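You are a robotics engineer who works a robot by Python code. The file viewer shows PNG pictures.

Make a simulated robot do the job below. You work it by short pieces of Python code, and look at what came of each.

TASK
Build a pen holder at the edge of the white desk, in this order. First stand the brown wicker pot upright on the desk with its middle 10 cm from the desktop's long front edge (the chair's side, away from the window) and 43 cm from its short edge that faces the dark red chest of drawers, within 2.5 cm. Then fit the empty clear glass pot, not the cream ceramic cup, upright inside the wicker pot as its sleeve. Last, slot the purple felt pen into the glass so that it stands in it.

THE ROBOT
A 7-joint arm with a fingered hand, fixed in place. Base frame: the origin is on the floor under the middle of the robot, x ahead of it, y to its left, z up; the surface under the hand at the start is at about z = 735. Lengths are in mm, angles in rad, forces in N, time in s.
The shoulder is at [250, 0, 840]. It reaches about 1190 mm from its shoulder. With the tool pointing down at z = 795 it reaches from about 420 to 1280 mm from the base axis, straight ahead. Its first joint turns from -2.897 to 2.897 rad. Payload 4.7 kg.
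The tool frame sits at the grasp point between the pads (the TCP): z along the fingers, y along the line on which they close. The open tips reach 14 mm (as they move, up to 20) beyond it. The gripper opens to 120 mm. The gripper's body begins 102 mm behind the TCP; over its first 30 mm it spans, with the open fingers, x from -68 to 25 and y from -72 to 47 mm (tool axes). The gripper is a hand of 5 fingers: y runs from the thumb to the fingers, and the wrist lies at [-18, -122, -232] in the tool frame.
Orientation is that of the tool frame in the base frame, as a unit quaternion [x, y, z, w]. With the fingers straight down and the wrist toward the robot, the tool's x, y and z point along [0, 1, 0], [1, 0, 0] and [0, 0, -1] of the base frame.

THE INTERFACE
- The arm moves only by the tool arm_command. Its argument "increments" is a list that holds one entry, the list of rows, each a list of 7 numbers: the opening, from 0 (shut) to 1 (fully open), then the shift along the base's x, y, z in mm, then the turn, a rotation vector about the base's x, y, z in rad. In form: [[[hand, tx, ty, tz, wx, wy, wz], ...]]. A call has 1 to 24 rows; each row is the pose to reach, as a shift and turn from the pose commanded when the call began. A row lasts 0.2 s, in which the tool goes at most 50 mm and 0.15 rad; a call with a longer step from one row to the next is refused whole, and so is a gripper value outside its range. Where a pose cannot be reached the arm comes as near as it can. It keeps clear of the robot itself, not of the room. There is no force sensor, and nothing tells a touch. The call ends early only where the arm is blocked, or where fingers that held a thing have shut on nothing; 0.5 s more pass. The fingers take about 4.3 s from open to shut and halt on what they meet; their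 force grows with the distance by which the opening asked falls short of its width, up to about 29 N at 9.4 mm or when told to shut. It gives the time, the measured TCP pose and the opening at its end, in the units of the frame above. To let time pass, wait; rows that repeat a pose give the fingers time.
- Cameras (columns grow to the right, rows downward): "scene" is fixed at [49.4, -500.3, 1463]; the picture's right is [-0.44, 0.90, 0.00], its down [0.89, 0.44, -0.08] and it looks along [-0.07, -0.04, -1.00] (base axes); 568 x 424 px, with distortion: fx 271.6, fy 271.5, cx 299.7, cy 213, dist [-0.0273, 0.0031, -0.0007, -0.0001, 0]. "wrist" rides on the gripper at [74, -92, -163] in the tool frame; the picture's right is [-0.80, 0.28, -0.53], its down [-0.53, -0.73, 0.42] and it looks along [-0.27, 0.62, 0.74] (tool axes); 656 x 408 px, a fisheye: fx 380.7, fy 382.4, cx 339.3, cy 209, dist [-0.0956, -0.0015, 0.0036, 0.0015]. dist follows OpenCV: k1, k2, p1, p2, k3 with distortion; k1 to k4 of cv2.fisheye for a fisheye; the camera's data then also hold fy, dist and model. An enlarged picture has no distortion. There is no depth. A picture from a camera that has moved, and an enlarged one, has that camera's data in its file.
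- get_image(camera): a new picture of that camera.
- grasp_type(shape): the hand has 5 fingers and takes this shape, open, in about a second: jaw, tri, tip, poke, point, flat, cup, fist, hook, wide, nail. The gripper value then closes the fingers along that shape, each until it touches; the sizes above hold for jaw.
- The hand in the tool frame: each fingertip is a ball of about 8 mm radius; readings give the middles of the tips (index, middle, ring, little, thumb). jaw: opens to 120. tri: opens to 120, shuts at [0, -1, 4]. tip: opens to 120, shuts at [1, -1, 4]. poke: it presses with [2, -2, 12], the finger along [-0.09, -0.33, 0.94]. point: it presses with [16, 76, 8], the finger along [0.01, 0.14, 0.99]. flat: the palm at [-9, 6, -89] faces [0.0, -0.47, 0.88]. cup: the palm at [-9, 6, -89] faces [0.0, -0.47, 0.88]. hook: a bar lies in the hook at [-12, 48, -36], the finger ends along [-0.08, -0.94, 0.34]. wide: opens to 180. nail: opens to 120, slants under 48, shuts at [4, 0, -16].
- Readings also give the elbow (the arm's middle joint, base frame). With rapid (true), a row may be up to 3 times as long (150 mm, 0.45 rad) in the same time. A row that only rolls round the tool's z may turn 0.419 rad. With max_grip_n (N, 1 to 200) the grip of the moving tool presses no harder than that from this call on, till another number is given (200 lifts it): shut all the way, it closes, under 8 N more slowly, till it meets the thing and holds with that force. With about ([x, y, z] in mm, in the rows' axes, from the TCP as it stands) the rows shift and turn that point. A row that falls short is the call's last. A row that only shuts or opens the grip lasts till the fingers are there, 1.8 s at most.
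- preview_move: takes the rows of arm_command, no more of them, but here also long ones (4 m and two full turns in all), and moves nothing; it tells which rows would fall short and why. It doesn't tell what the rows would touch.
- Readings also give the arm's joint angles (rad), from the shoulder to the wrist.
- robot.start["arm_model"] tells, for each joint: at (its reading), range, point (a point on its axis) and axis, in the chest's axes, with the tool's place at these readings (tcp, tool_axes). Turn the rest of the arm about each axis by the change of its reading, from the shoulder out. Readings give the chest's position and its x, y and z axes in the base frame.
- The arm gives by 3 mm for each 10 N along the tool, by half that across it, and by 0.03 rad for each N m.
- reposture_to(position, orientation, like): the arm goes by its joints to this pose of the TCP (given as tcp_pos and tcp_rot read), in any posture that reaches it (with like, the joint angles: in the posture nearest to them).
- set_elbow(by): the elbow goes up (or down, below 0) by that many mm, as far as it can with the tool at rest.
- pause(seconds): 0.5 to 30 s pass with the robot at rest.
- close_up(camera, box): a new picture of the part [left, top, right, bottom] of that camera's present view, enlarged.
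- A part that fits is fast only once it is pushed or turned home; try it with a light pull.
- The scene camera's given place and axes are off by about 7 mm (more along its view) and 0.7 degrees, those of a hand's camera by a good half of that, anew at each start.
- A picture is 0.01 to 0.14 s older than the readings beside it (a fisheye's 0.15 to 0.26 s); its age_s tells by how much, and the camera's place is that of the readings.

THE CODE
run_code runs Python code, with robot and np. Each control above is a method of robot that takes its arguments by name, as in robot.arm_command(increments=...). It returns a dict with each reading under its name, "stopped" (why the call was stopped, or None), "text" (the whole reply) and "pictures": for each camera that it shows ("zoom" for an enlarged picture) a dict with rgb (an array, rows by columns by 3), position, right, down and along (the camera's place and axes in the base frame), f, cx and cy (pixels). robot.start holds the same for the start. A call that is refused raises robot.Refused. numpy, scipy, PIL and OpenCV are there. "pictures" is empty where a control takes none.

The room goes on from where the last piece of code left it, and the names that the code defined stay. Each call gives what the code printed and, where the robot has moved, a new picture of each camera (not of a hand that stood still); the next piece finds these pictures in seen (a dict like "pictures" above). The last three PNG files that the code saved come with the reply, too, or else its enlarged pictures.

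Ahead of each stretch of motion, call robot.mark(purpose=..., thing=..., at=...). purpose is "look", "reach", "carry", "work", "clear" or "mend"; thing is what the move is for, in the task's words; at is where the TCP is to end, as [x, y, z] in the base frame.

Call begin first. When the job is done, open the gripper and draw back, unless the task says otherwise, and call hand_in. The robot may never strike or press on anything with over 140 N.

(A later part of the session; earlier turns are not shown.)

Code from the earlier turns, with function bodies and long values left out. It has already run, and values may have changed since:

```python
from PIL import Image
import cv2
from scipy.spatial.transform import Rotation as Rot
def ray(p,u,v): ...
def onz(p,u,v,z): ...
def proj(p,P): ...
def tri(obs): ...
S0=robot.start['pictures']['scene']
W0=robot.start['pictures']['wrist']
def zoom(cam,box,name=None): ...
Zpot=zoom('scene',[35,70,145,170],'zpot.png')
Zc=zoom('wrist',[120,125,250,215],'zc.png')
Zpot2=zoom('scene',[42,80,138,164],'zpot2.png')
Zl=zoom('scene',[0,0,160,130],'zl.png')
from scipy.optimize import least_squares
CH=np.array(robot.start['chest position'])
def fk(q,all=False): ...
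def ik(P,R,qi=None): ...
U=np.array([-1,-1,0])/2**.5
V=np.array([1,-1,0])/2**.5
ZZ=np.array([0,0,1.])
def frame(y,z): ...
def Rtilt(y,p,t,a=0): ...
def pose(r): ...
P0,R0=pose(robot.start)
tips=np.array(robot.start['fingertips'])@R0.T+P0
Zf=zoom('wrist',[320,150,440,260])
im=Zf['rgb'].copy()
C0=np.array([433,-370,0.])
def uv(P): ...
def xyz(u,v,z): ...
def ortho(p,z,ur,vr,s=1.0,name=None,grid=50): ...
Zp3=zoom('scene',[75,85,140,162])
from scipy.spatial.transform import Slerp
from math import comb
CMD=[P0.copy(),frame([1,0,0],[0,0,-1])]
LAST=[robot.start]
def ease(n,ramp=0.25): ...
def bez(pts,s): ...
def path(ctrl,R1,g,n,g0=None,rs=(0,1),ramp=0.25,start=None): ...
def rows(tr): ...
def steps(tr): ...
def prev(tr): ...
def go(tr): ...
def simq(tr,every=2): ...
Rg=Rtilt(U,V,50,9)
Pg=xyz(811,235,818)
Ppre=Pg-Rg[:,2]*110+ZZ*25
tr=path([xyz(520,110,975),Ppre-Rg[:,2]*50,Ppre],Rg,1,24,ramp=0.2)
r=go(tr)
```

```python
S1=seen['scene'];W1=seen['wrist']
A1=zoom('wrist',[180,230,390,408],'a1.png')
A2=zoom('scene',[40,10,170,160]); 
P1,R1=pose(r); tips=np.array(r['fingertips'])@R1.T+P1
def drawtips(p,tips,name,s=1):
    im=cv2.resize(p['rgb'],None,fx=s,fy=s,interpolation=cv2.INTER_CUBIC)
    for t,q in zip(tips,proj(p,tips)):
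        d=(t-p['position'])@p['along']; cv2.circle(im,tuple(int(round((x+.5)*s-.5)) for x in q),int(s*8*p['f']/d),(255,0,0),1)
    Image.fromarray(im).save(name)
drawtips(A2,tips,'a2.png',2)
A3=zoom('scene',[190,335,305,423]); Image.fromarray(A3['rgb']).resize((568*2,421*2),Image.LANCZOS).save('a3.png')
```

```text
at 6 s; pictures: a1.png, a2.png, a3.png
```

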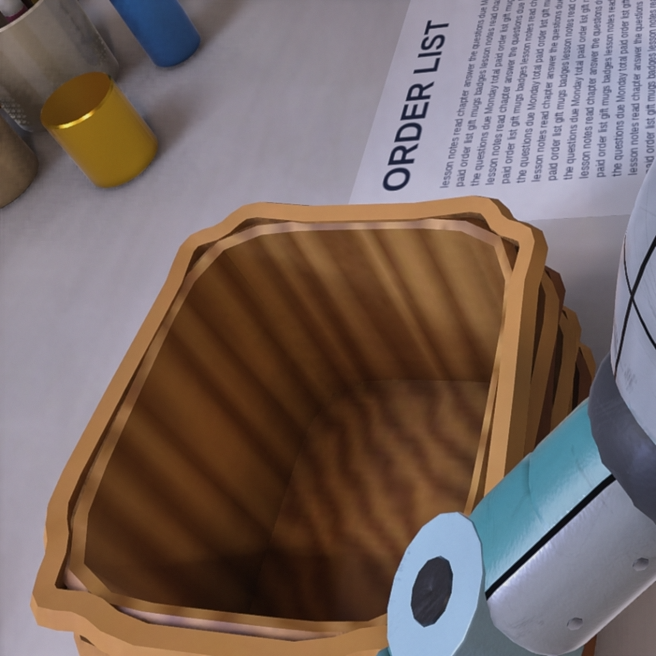

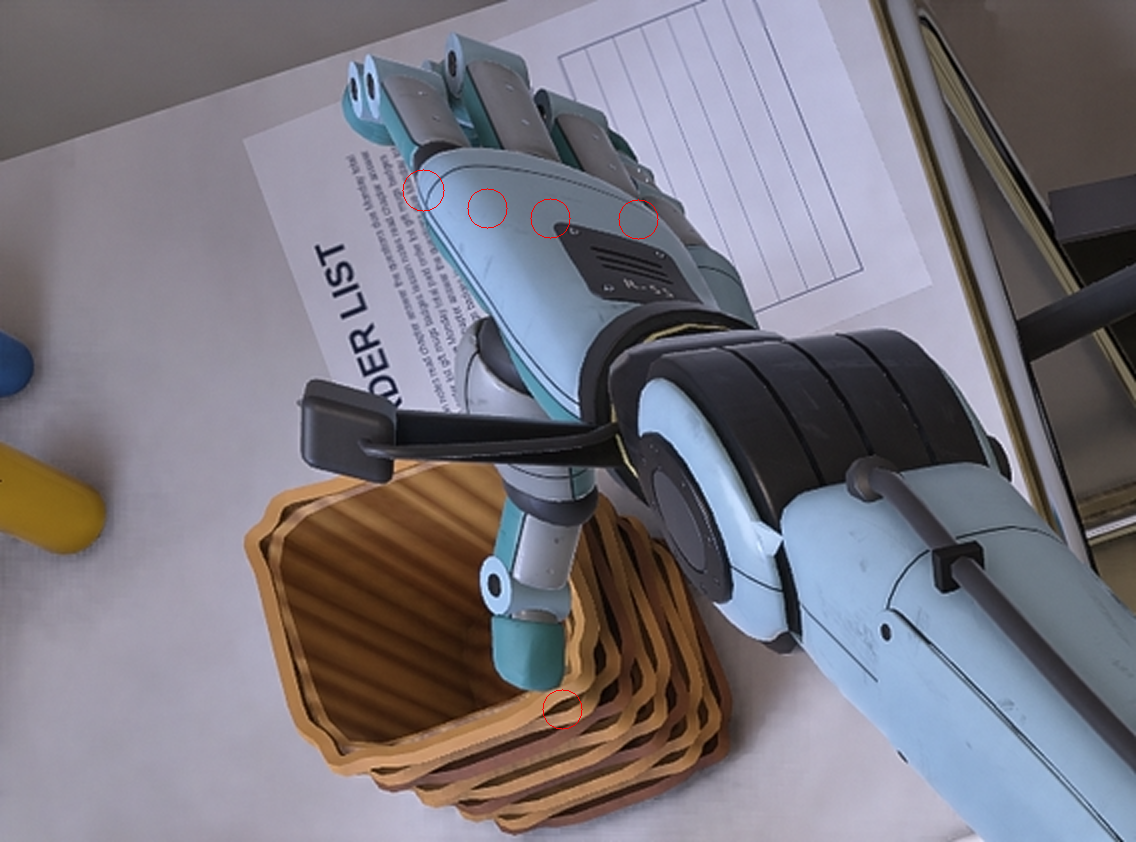

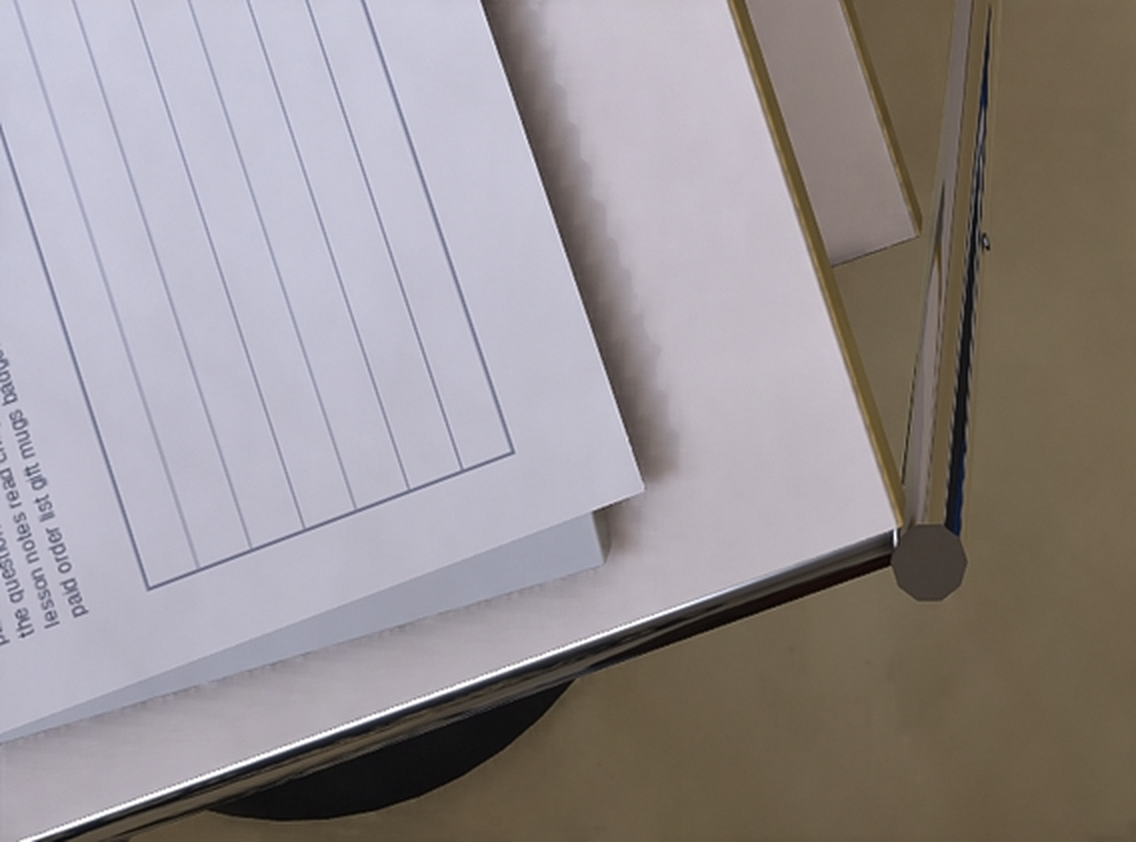

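```python
B1=zoom('wrist',[270,160,470,310],'b1.png')
B2=zoom('wrist',[360,90,480,200]); drawtips(B2,tips,'b2.png')
B3=zoom('scene',[40,0,175,100]); drawtips(B3,tips,'b3.png',2)
print(proj(A2,W1['position'])*2)
```

```text
[[398.838 484.89 ]]
at 6 s; pictures: b1.png, b2.png, b3.png
```

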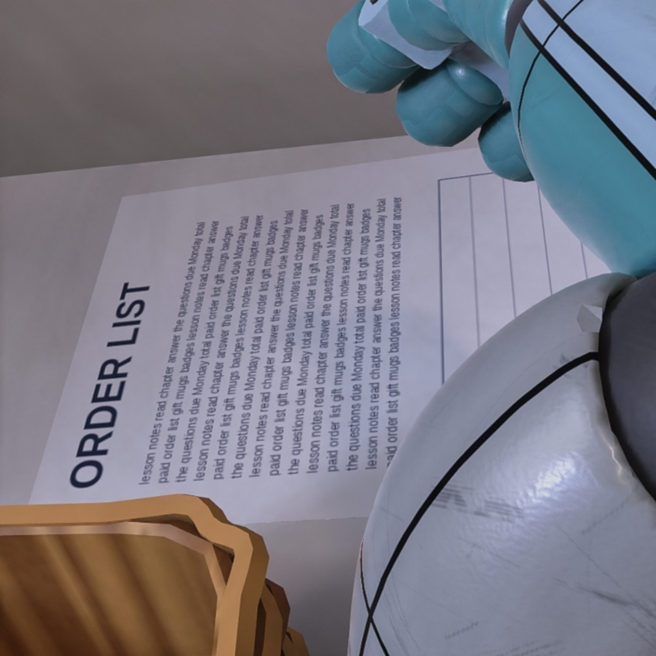

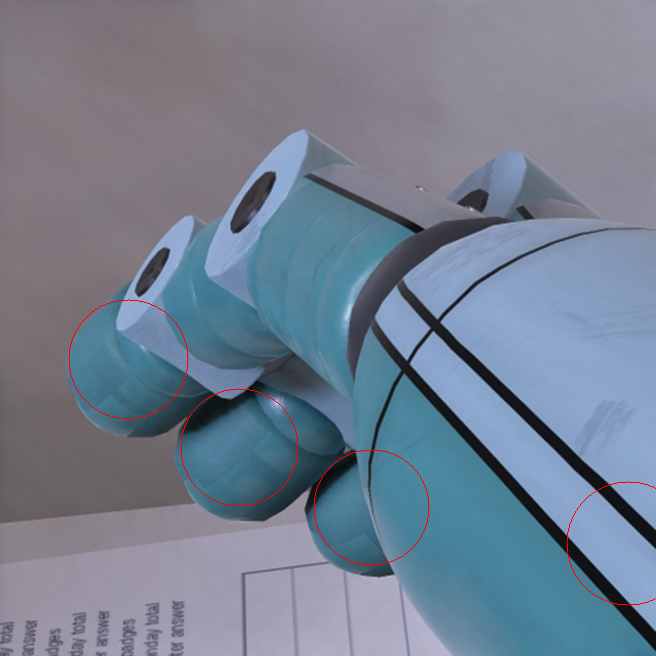

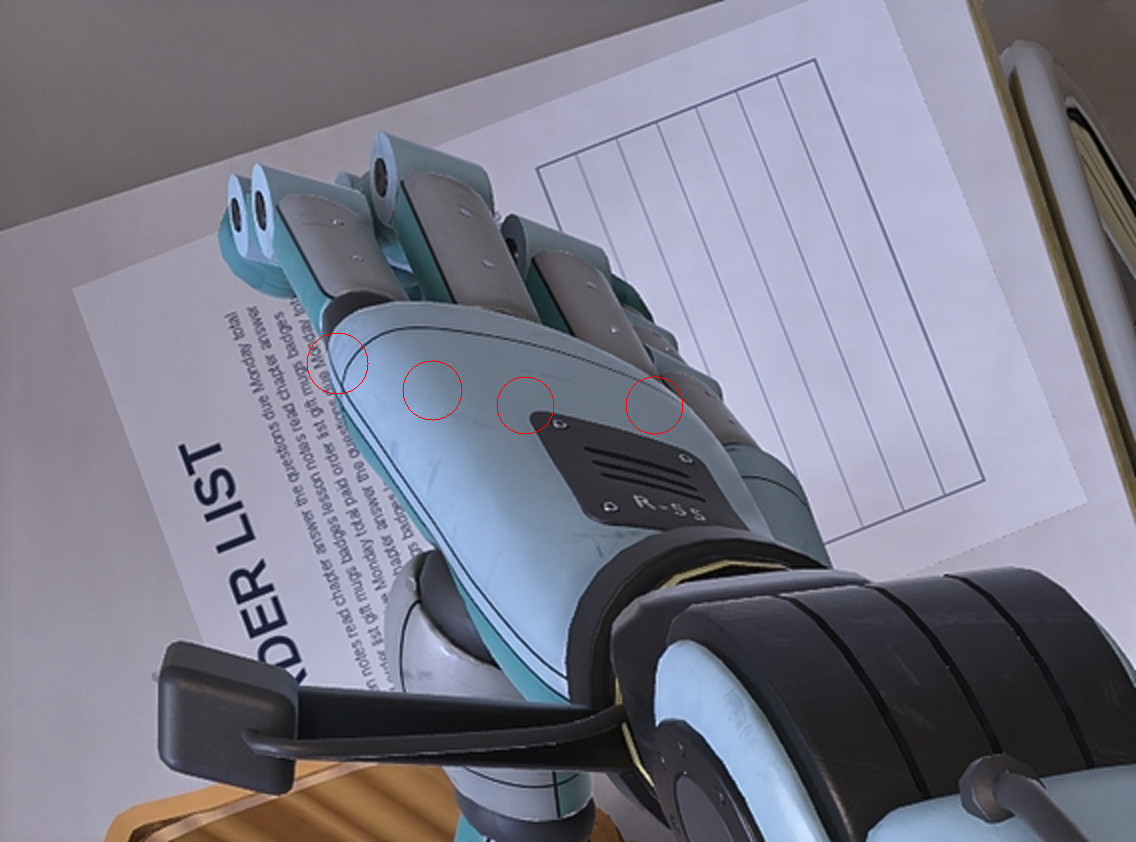

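```python
h=lambda x,y:((x+.5)/2-.5,(y+.5)/2-.5)
def corr(p,X):
    isS=np.linalg.norm(p['position']-S0['position'])<1
    x=X[:6] if isS else X[6:12]
    M=np.stack([p['right'],p['down'],p['along']],1)
    q=dict(p); q['position']=p['position']+M@x[:3]; M2=M@Rot.from_rotvec(x[3:]).as_matrix()
    q['right'],q['down'],q['along']=M2.T
    return q
tips1=tips.copy(); tips0=np.array(robot.start['fingertips'])@R0.T+P0
OB={
'pc':([(B1,121,197),(B3,*h(73,289))],'desk',0.5),
'tc':([(B1,439,179),(B3,*h(537,168))],'desk',0.5),
'O':([(B1,87,473),(Zpot,218,76)],'desk',0.6),
'T':([(B1,122,281),(B3,*h(178,444))],'desk',0.8),
'dip':([(B2,152,271),(B3,*h(236,212))],None,0.4),
'pip':([(B2,253,202),(B3,*h(261,211))],None,0.4),
'tip':([(A1,432,592),(A2,*h(495,584))],None,0.4),
'itip':([(B2,132,370),(B3,*h(255,258))],tips1[0],1.5),
'mtip':([(B2,241,455)],tips1[1],1.5),
'mtip0':([(Zf,312,372)],tips0[1],1.5),
'ttip':([(A2,*h(528,662))],tips1[4],2),
'p1':([(A1,243,207),(Zpot2,*h(178,187))],None,1.5),
'p2':([(A1,186,242),(Zpot2,*h(128,255))],None,1.5),
'p3':([(A1,485,199),(Zpot2,*h(530,60))],None,1.5),
'p4':([(A1,33,598),(Zpot2,*h(277,662))],None,1.5),
'dc':([(Zc,244,331),(A3,*h(897,527))],'desk',0.6),
'hc':([(Zc,499,404),(A3,*h(645,490))],None,0.5),
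'htc':([(Zc,616,453),(A3,*h(513,452))],None,0.5),
'post':([(Zc,212,297),(A3,*h(930,563))],None,0.5),
}
def ba(OB,zs=3):
    names=list(OB)
    x0=np.r_[np.zeros(12),735,np.concatenate([OB[n][1] if isinstance(OB[n][1],np.ndarray) else tri(OB[n][0])[0] for n in names])]
    sg=np.r_[7,7,14,[.012]*3,4,4,7,[.007]*3]
    def f(X):
        res=[X[:12]/sg,[(X[12]-735)/zs]]
        for i,n in enumerate(names):
            P=X[13+3*i:16+3*i]; obs,c,s=OB[n]
            for p,u,v in obs:
                o,d=ray(corr(p,X),u,v); res.append(np.cross(P-o,d)/s)
            if isinstance(c,np.ndarray): res.append((P-c)/0.7)
            elif c=='desk': res.append([(P[2]-X[12])/0.4])
        return np.concatenate(res)
    s=least_squares(f,x0,x_scale=np.r_[sg,np.ones(len(x0)-12)]); X=s.x
    print('cost',s.cost,'cam',X[:12],'desk',X[12])
    for i,n in enumerate(names):
        P=X[13+3*i:16+3*i]
        print(n,uv(P).round(1),[round(float(np.linalg.norm(np.cross(P-ray(corr(p,X),u,v)[0],ray(corr(p,X),u,v)[1]))),1) for p,u,v in OB[n][0]])
    return X,{n:X[13+3*i:16+3*i] for i,n in enumerate(names)}
for n in OB:
    if len(OB[n][0])>1: X,e=tri(OB[n][0]); print(n,uv(X),e)
XC,PTS=ba(OB)
for n in ('dip','pip','tip'): print(n,R1.T@(PTS[n]-P1))
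```

```text
pc [1274.222  408.13   618.415] [7.535206885196349, 7.535206885196188]
tc [1157.668  168.378  708.989] [11.09838747085355, 11.09838747085356]
O [ 682.522   80.703 1069.63 ] [6.272908117779458, 6.272908117779465]
T [1212.889  397.333  597.348] [8.410323094783822, 8.410323094783578]
dip [934.693 138.884 935.09 ] [8.267724670280899, 8.267724670281162]
pip [907.528 118.848 957.909] [8.348414372853656, 8.348414372853533]
tip [704.647 121.488 977.562] [0.2520125122255033, 0.2520125122254238]
itip [935.434 145.67  919.418] [9.81608375233457, 9.816083752334357]
p1 [820.11  242.846 888.535] [10.181434876619791, 10.18143487661987]
p2 [817.752 266.718 876.033] [10.599152488824414, 10.59915248882438]
p3 [793.533 147.535 926.546] [8.342684086551861, 8.342684086551895]
p4 [728.304 270.33  861.622] [8.222231680284558, 8.222231680284668]
dc [-53.898  21.638 635.05 ] [6.0557620752737185, 6.055762075273707]
hc [ 67.503  31.839 811.791] [4.398358913004149, 4.398358913004139]
htc [ 78.708  64.364 797.085] [2.7081854426911347, 2.708185442691067]
post [-75.917  18.283 620.487] [5.762487688509238, 5.762487688509176]
cost 6.241935231684811 cam [-5.207  6.769 23.81  -0.008 -0.002  0.005 -0.655 -0.635 -7.062  0.
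 -0.004  0.008] desk 734.7023897672217
pc [1118.2  321.8  734.7] [0.2, 0.1]
tc [1108.7  157.5  734.7] [0.1, 0.1]
O [939.5 287.2 734.7] [0.3, 0.3]
T [1052.4  302.6  734.7] [0.4, 0.4]
dip [885.2 124.1 957. ] [0.0, 0.0]
pip [864.1 107.6 974.9] [0.1, 0.1]
tip [714.2 141.3 931.8] [0.0, 0.0]
itip [887.9 130.3 941.4] [0.4, 1.7]
mtip [889.5 118.  924.5] [0.2]
mtip0 [168.9  83.1 940.4] [1.0]
ttip [692.2 149.  914.7] [1.4]
p1 [849.  281.1 835. ] [0.0, 0.0]
p2 [828.7 288.9 844.5] [0.5, 0.5]
p3 [850.8 192.3 836.4] [0.0, 0.0]
p4 [727.9 286.9 837.2] [0.5, 0.5]
dc [ -0.3  -1.5 734.7] [0.2, 0.2]
hc [ 37.2  55.4 748.4] [0.1, 0.1]
htc [ 54.3  88.2 741.2] [0.2, 0.2]
post [-16.5  -5.1 726.5] [0.0, 0.0]
dip [ 15.654  97.48  -34.861]
pip [ 18.829  80.452 -62.021]
tip [  7.717 -75.998 -32.829]
at 6 s; pictures: none, as the robot has not moved
```

```python
c=lambda p:corr(p,XC)
a=onz(c(B3),*h(73,289),735); b=onz(c(B3),*h(1086,505),735); a2=onz(c(Zl),165,114,735); b2=onz(c(Zl),555,198,735); e1=onz(c(Zl),476,0,735); e2=onz(c(Zl),340,287,735)
d=(e2-b2)/np.linalg.norm(e2-b2); n=np.cross(ZZ,d)
print('diag',np.linalg.norm(a-b),np.linalg.norm(a2-b2),(a2-b2)@d,(a2-b2)@n,np.hypot(210,297))
i1=ortho(c(Zpot2),735,(700,900),(130,330),3,grid=20)
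i2=ortho(c(Zpot2),833,(700,900),(130,330),3,grid=20)
i3=ortho(c(A1),833,(700,900),(130,330),3,grid=20)
Image.fromarray(np.hstack([i1,i2,i3])).save('o1.png')
ortho(c(S0),735,(-50,1200),(-100,650),1.0,'o.png');
```

```text
diag 362.12195417450255 361.8617084310051 291.5341937316047 -214.36349949062907 363.7430411705494
at 6 s; pictures: o1.png, o.png
```

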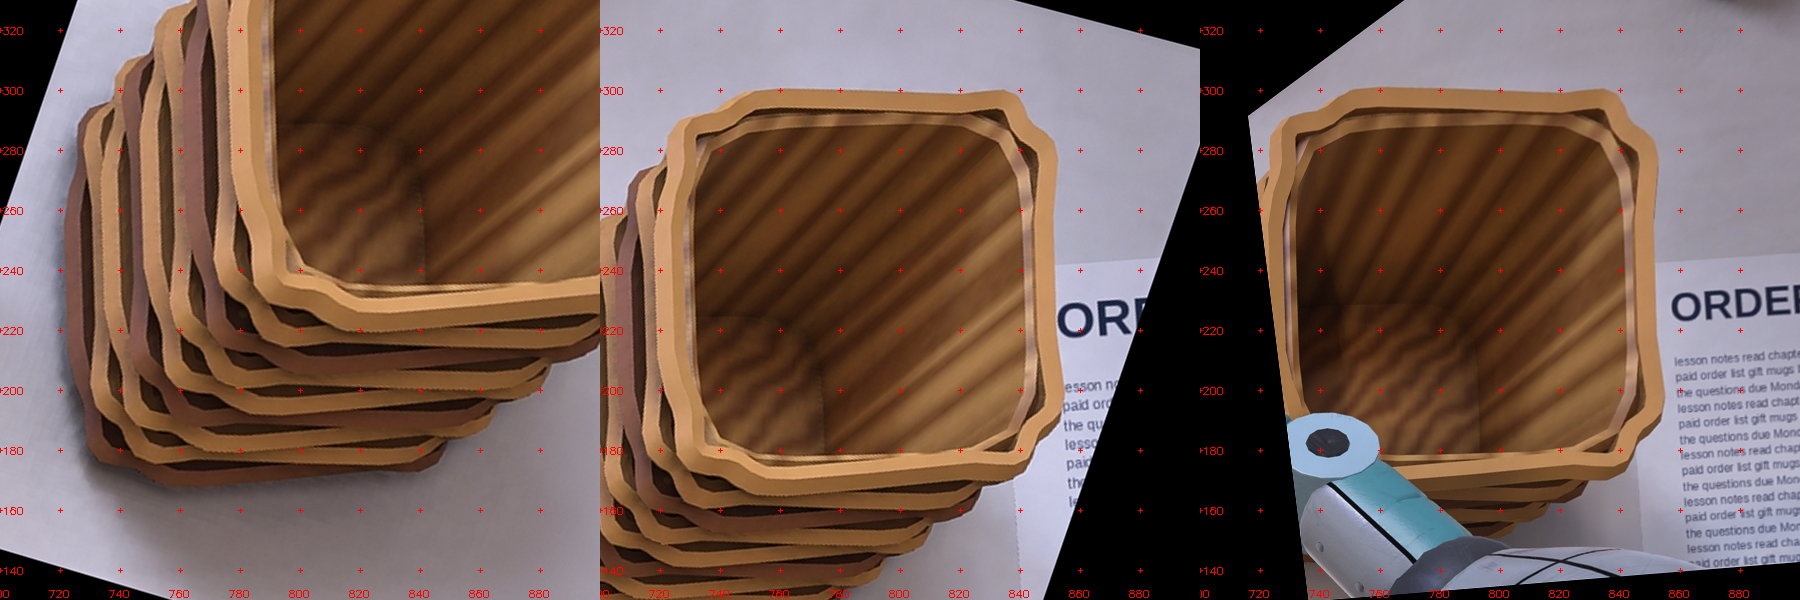

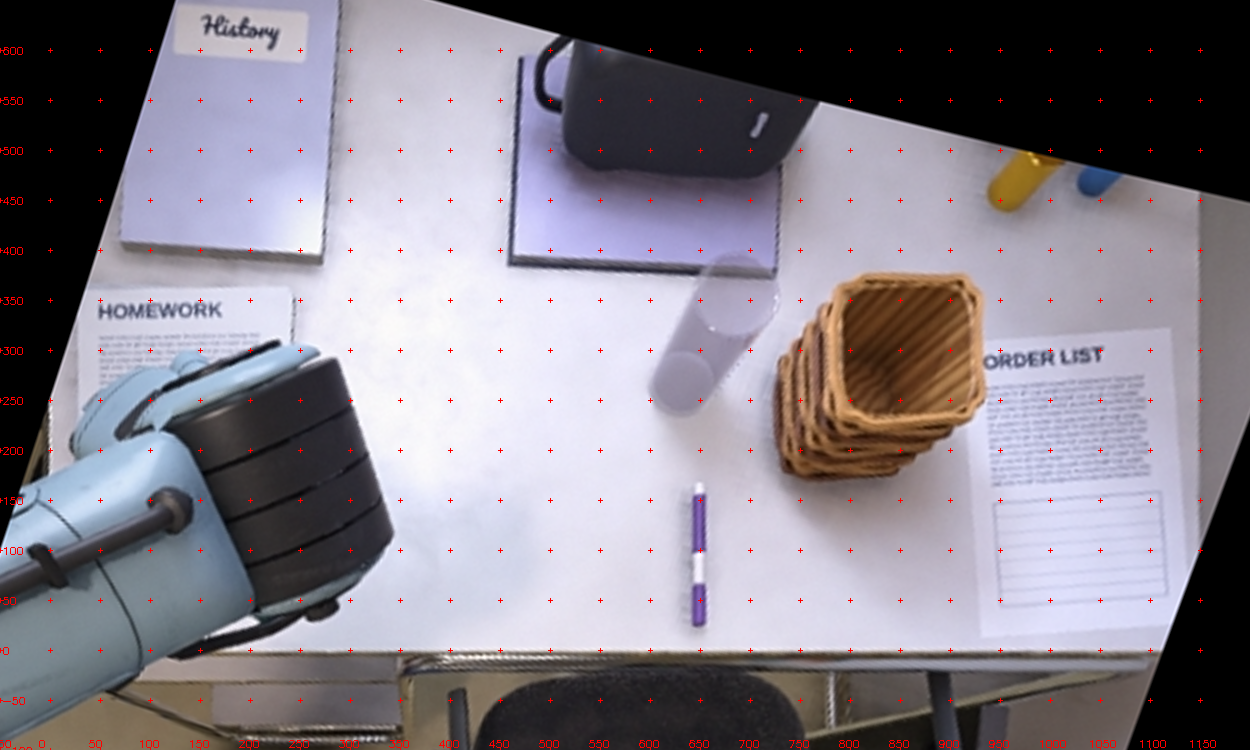

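```python
def onx(p,u,v,x,P,R):
    o,d=ray(c(p),u,v); o=R.T@(o-P); d=R.T@d; return o+d*(x-o[0])/d[0]
print('jaw120 thumb IP',onx(W0,305,383.5,7.7,P0,R0),'dip',onx(Zf,199,213,15.6,P0,R0),'pip',onx(Zf,313,133,18.8,P0,R0))
print('thumb mcp ring',onx(W0,368,360,8,P0,R0),onx(W1,395,385,8,P1,R1))
print('thumb base',onx(W0,470,255,15,P0,R0),onx(W1,465,260,15,P1,R1))
for q in [(552,510),(540,470),(520,400),(505,365)]: print(q,onx(A2,*h(*q),5,P1,R1))
```

```text
jaw120 thumb IP [  7.7   -61.686 -15.425] dip [ 15.6    59.996 -13.173] pip [ 18.8    48.116 -43.209]
thumb mcp ring [  8.    -54.706 -60.706] [  8.    -63.832 -79.04 ]
thumb base [  15.     -33.979 -109.938] [  15.     -32.57  -107.815]
(552, 510) [  5.    -73.324 -92.496]
(540, 470) [  5.   -58.88 -90.2 ]
(520, 400) [  5.    -33.856 -87.019]
(505, 365) [  5.    -19.251 -81.094]
at 6 s; pictures: none, as the robot has not moved
```

```python
Rg=Rtilt(U,V,43,4); Pg=xyz(789,223,820)
print(np.linalg.norm(Pg+Rg@[-18,-122,-232]-CH))
tr=path([Pg-Rg[:,2]*50+ZZ*10,Pg],Rg,0.92,9,g0=1,rs=(0,0.8),ramp=0.35)
simq(tr,4); pr=prev(tr)
if 'every row is in reach' in pr['text']:
    robot.mark(purpose='reach',thing='brown wicker pot',at=[float(x) for x in Pg])
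    r=go(tr)
    P,R=pose(r); tips=np.array(r['fingertips'])@R.T+P
    D1=zoom('scene',[30,50,160,175]); drawtips(c(D1),tips,'d1.png',2)
```

```text
912.596394797142
0 [793. 154. 910.] [ 1.9   0.99 -0.08  0.87  0.59  0.3   0.37] 0.0 wrist [ -30. -808. 1032.]
4 [788. 193. 860.] [ 1.86  1.12 -0.11  0.74  0.37  0.4   0.55] 0.0 wrist [  -5. -844. 1003.]
8 [789. 223. 820.] [ 1.84  1.25 -0.14  0.6   0.27  0.47  0.64] 0.0 wrist [  14. -871.  971.]
steps (np.float64(17.37995910233876), 0.027798829120589844)
every row is in reach
fingertips at the last pose, as now bent (base frame): [[-45.0, -1145.0, 844.0], [-55.0, -1136.0, 830.0], [-68.0, -1123.0, 820.0], [-86.0, -1096.0, 822.0], [98.0, -1008.0, 829.0]]
time_s: 8.7
tcp_pos: [32.1, -1085.3, 820.0]
tcp_rot: [0.855, -0.367, 0.325, 0.17]
opening: 166.0
shape: wide
fingertips: [[7.2, 91.0, -11.4], [-12.7, 91.6, -12.3], [-33.0, 92.1, -16.1], [-52.0, 84.5, -36.2], [0.9, -93.0, -11.6]]
joint angles: [1.836, 1.25, -0.134, 0.586, 0.264, 0.473, 0.639]
elbow: [128.0, -454.1, 989.6]
joints allow a turn about the tool's z of: [0.175, 0.0]
chest position: [250.0, 0.1, 839.0]
chest axes: [[1.0, 0.0, -0.0001], [0.0, 1.0, 0.0003], [0.0001, -0.0003, 1.0]]
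stopped None err 0.7 0.0029 uv [789.273 222.314 820.   ]
at 9 s; pictures: scene, wrist, d1.png
```

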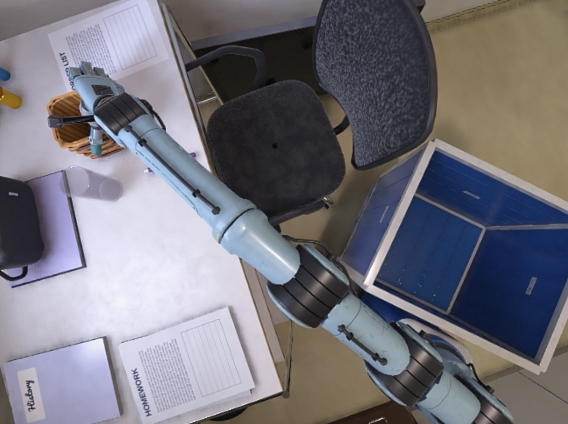

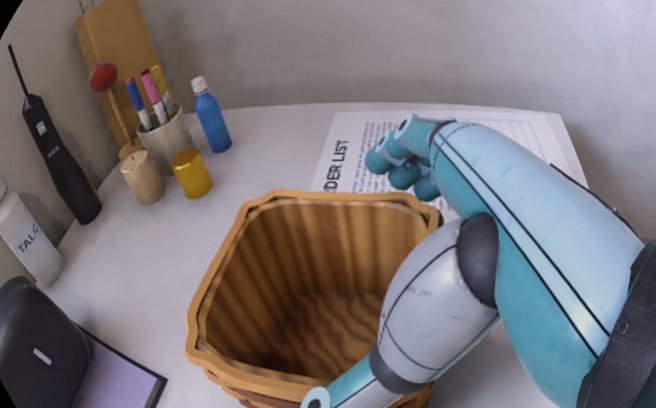

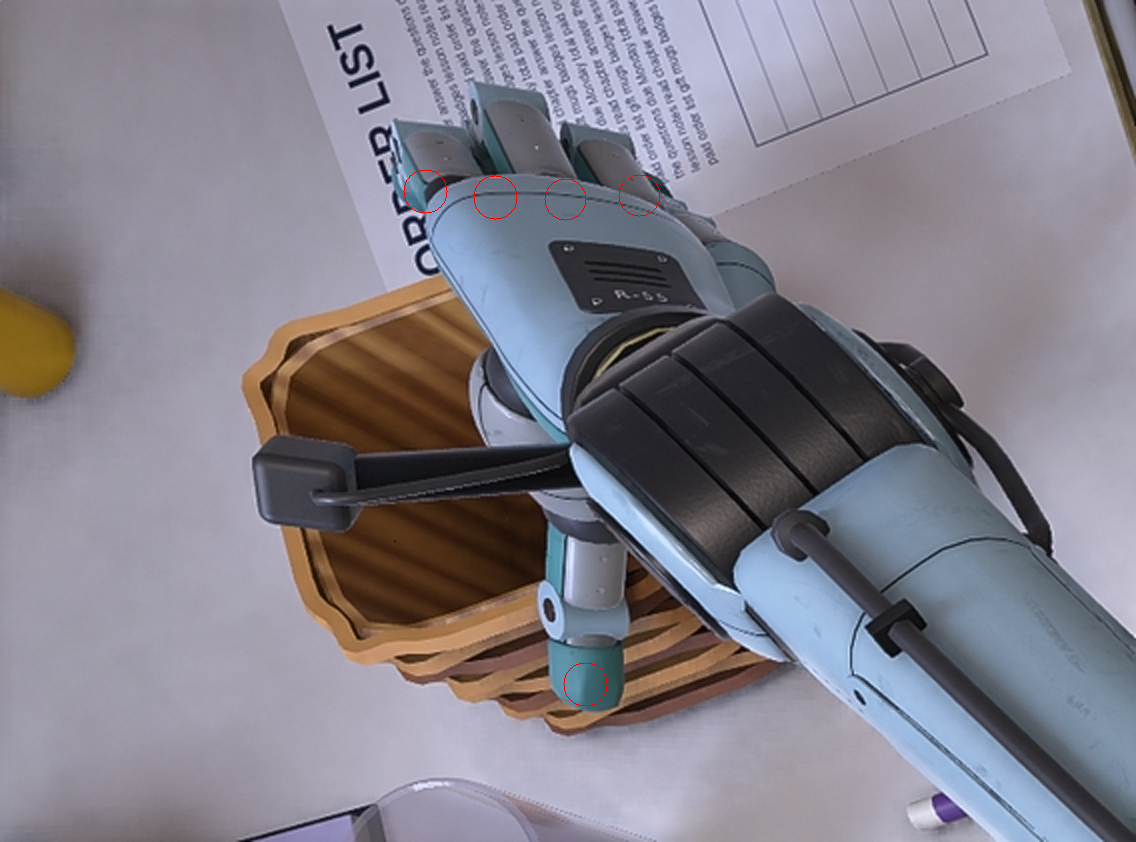

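```python
W2=seen['wrist'];S2=seen['scene'];P2,R2=pose(r);tips2=tips.copy()
D2=zoom('wrist',[170,100,470,405],'d2.png')
ims=[ortho(c(p),834,(700,900),(130,330),3,grid=20) for p in (Zpot2,A1,D2)]
Image.fromarray(np.hstack(ims)).save('o1.png')
D3=zoom('wrist',[300,90,440,200],'d3.png')
print([uv(t) for t in tips])
```

```text
[array([879.248, 215.67 , 837.977]), array([879.819, 200.448, 825.127]), array([880.091, 182.968, 814.119]), array([871.147, 155.749, 815.489]), array([695.69 , 219.374, 824.243])]
at 9 s; pictures: d2.png, o1.png, d3.png
```

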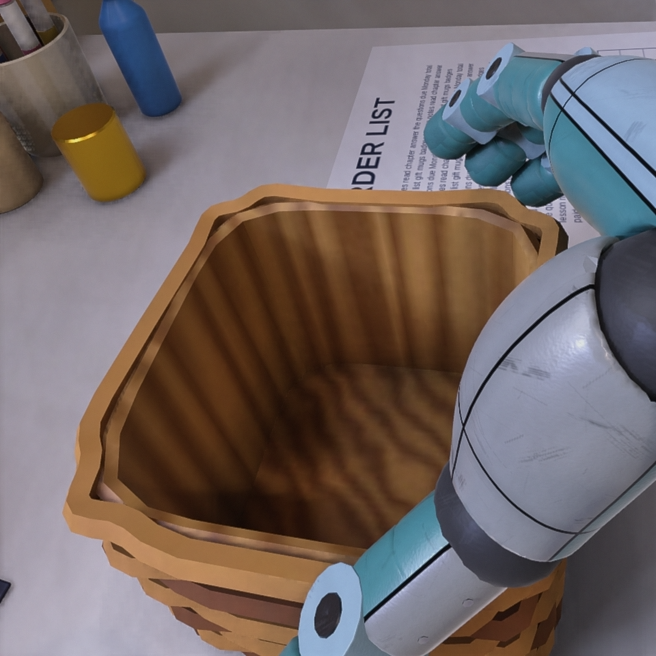

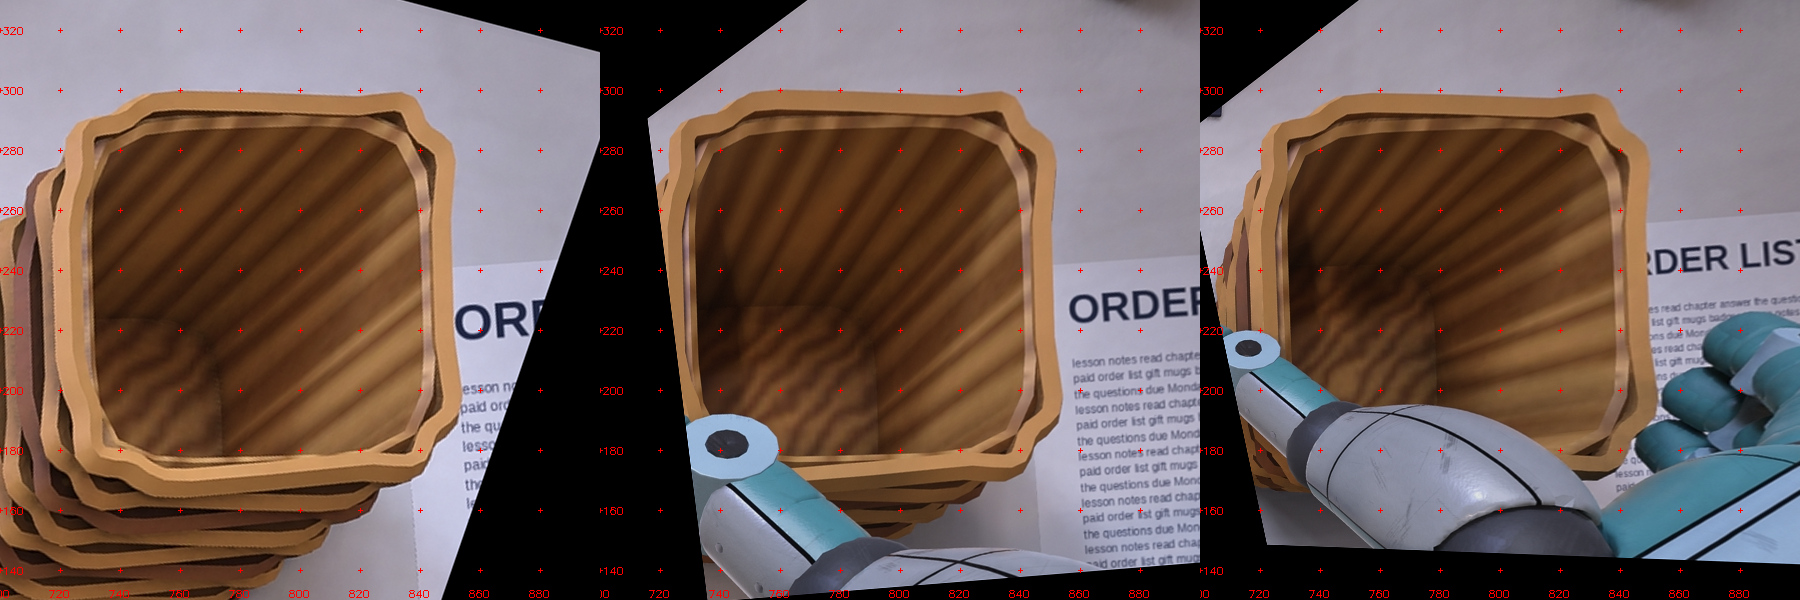

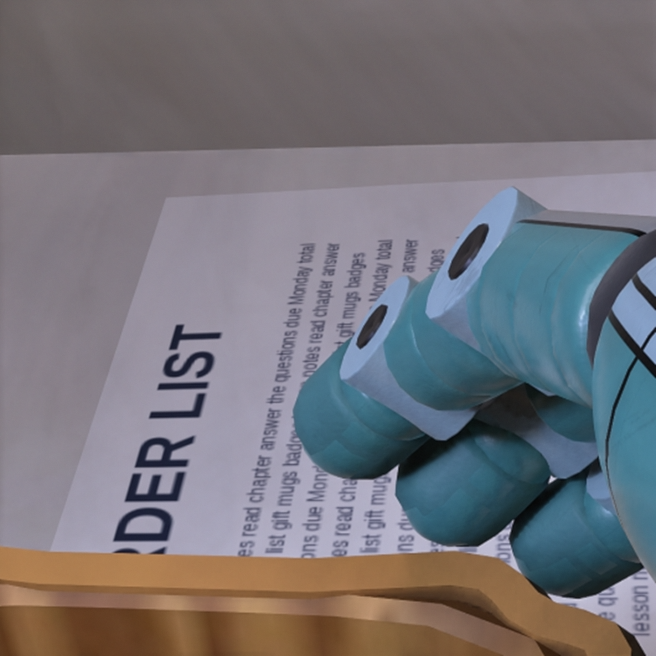

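```python
OB['pc'][0].append((D3,166,198));OB['T'][0].append((D3,176,325))
for n,q in (('p1',(254,187)),('p2',(203,213)),('p3',(496,190)),('p4',(65,508))): OB[n][0].append((D2,*q))
OB['ttip2']=([(D1,*h(586,682))],tips2[4],2)
XC,PTS=ba(OB)
ims=[ortho(c(p),831,(700,900),(130,330),3,grid=20) for p in (Zpot2,A1,D2)]
Image.fromarray(np.hstack(ims)).save('o1.png')
```

```text
cost 18.422673104613946 cam [-3.549  7.541 22.867 -0.007 -0.002  0.004  0.323 -2.045 -9.897 -0.002
 -0.007  0.01 ] desk 730.5805867409482
pc [1123.1  326.2  730.4] [0.5, 0.3, 0.9]
tc [1113.6  159.5  730.7] [0.7, 0.7]
O [942.5 290.8 730.6] [0.1, 0.1]
T [1056.1  306.3  730.5] [1.1, 0.5, 1.3]
dip [882.  122.6 960.1] [0.1, 0.1]
pip [860.9 106.2 977.9] [0.1, 0.1]
tip [713.2 140.9 932.5] [0.1, 0.1]
itip [888.  130.3 941.5] [1.3, 2.1]
mtip [889.6 117.9 924.6] [1.1]
mtip0 [168.8  83.2 940.5] [0.4]
ttip [692.2 149.  914.7] [1.0]
p1 [854.3 288.3 828.1] [0.3, 1.2, 1.0]
p2 [838.1 302.2 830.4] [0.8, 2.2, 1.5]
p3 [852.4 193.9 834.4] [0.3, 0.1, 0.3]
p4 [724.1 283.6 842.1] [1.2, 0.4, 1.5]
dc [ -3.9  -2.2 730.6] [0.1, 0.1]
hc [ 36.9  53.2 750.3] [0.2, 0.2]
htc [ 54.2  85.8 743.6] [0.1, 0.1]
post [-15.   -8.  731.6] [0.0, 0.0]
ttip2 [695.7 219.3 824.2] [0.5]
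at 9 s; pictures: o1.png
```

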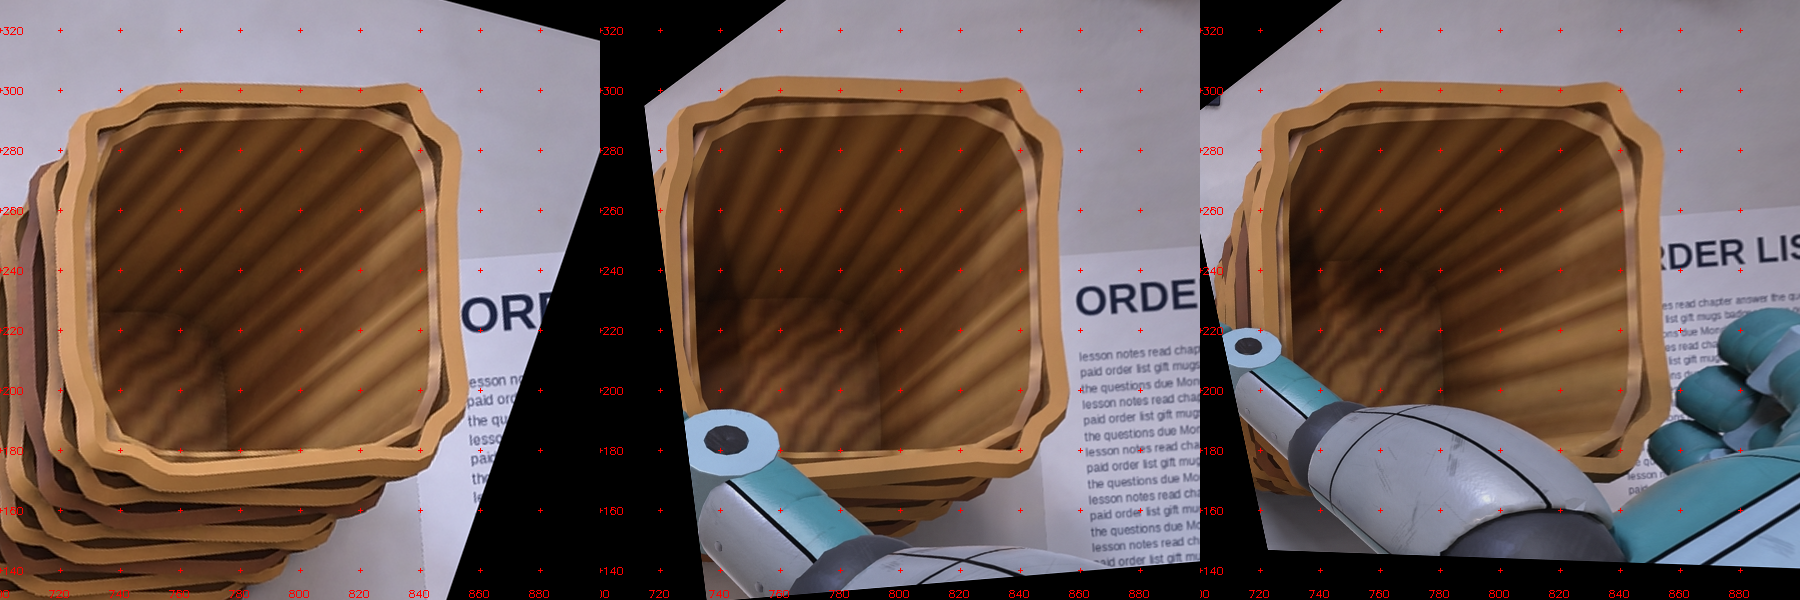

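```python
Pg=xyz(788,226,814)
robot.mark(purpose='reach',thing='brown wicker pot',at=[float(x) for x in Pg])
def go(tr,**kw):
    r=robot.arm_command(increments=[rows(tr)],**kw); LAST[0]=r
    P,R=pose(r); print('\n'.join(l for l in r['text'].split('\n') if not l.startswith('chest'))) 
    e=np.linalg.norm(P-tr[-1][1]); er=Rot.from_matrix(R@tr[-1][2].T).magnitude()
    print('stopped',r['stopped'],'err',round(e,1),round(er,4),'uv',uv(P))
    if r['stopped'] or e>8: CMD[0],CMD[1]=P,R
    else: CMD[0],CMD[1]=tr[-1][1].copy(),tr[-1][2].copy()
    return r
tr=path([Pg],Rg,0.87,2,g0=0.92)+[(0.6,Pg,Rg)]
r=go(tr,max_grip_n=22)
P,R=pose(r); tips=np.array(r['fingertips'])@R.T+P
print([uv(t).round() for t in tips])
D1b=zoom('scene',[30,50,160,175]); drawtips(c(D1b),tips,'d1.png',2)
D4=zoom('wrist',[170,100,470,405],'d2.png')
```

```text
time_s: 12.6
tcp_pos: [35.1, -1087.6, 813.4]
tcp_rot: [0.855, -0.367, 0.325, 0.17]
opening: 139.1
shape: wide
fingertips: [[7.4, 75.4, -1.1], [-12.8, 76.2, -2.2], [-33.7, 75.4, -4.5], [-50.5, 71.7, -26.2], [0.4, -72.9, -1.4]]
joint angles: [1.833, 1.248, -0.129, 0.593, 0.267, 0.461, 0.639]
elbow: [128.2, -450.3, 981.3]
joints allow a turn about the tool's z of: [0.175, 0.0]
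stopped None err 1.0 0.0029 uv [788.778 226.062 813.4  ]
[array([864., 227., 823.]), array([865., 212., 810.]), array([864., 195., 798.]), array([859., 168., 802.]), array([716., 229., 811.])]
at 13 s; pictures: scene, wrist, d1.png, d2.png
```

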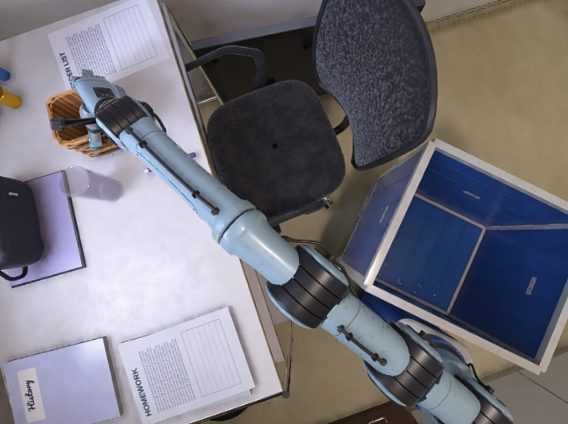

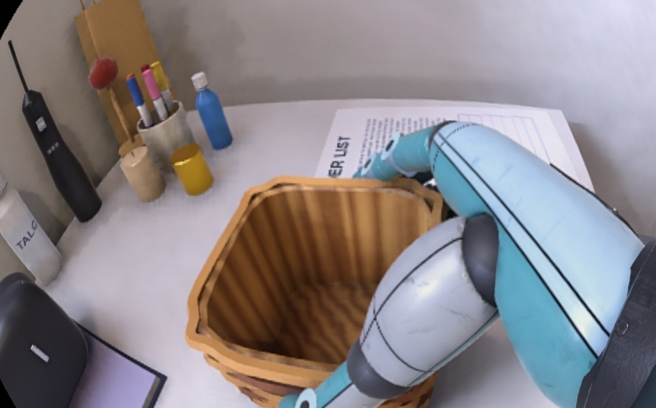

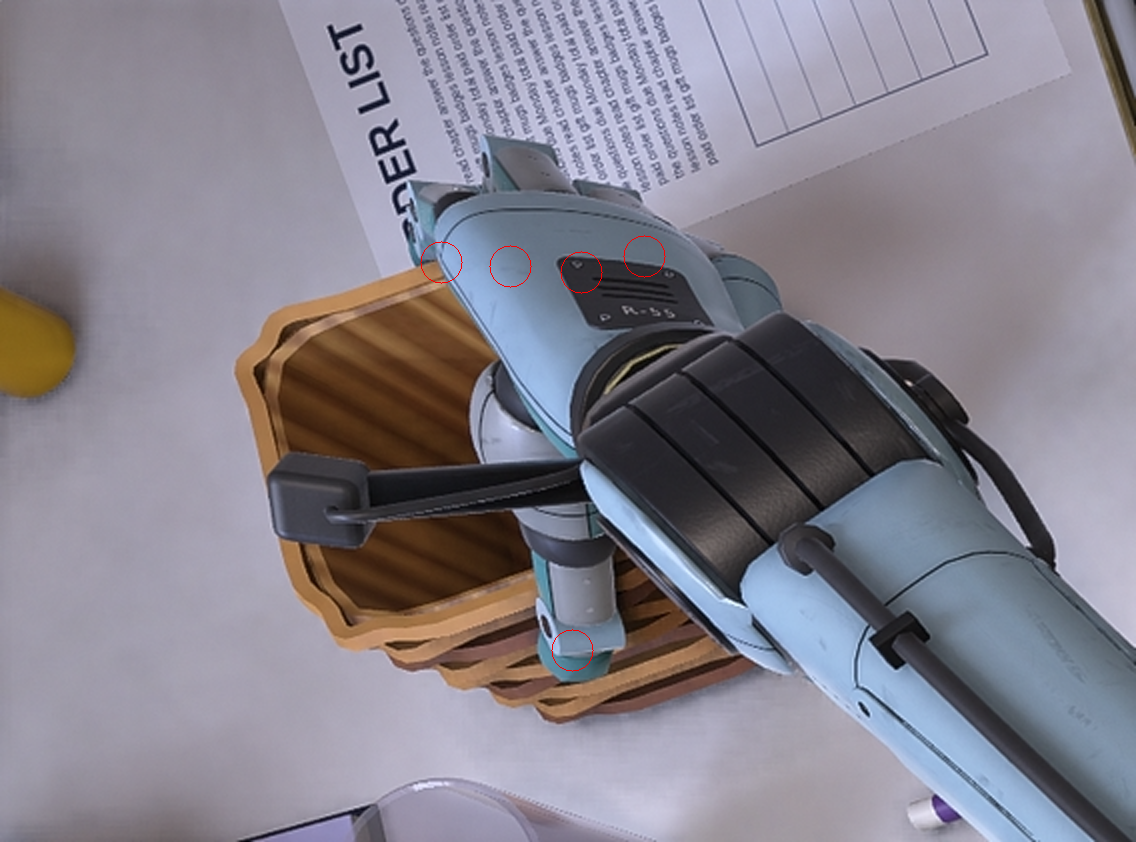

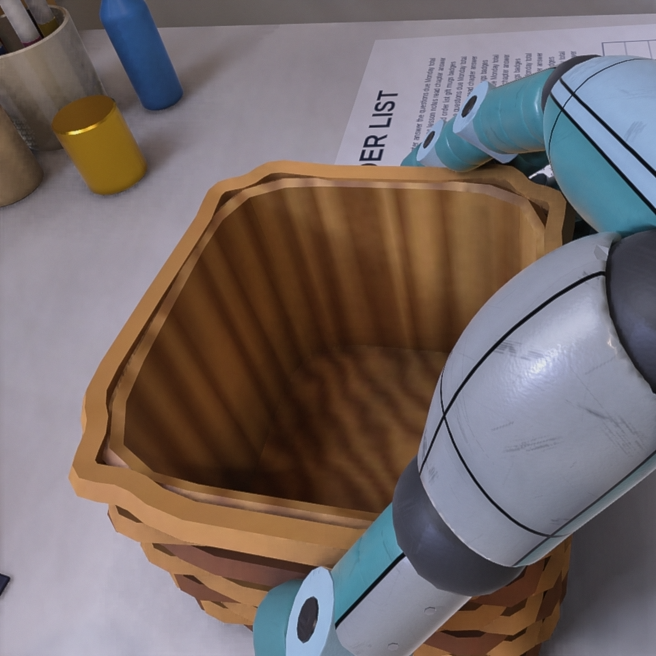

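```python
robot.mark(purpose='carry',thing='brown wicker pot',at=[float(x) for x in xyz(425,89,814)])
P3,R3=pose(r)
Pl=xyz(780,196,862)
tr=path([xyz(788,224,848),Pl],Rg,0.6,6,ramp=0.4)
r=go(tr)
D5=zoom('wrist',[170,100,470,405],'d2.png')
D1c=zoom('scene',[30,50,160,175],'d1.png')
```

```text
time_s: 14.5
tcp_pos: [17.8, -1060.1, 862.7]
tcp_rot: [0.854, -0.368, 0.325, 0.171]
opening: 134.0
shape: wide
fingertips: [[6.9, 75.1, -0.6], [-13.4, 75.7, 0.6], [-33.1, 75.9, -2.7], [-50.4, 69.5, -23.3], [1.6, -71.4, -0.3]]
joint angles: [1.857, 1.115, -0.106, 0.724, 0.319, 0.45, 0.574]
elbow: [122.6, -430.9, 1041.5]
joints allow a turn about the tool's z of: [0.349, 0.0]
stopped None err 2.4 0.0026 uv [781.565 194.384 862.7  ]
at 14 s; pictures: scene, wrist, d2.png, d1.png
```

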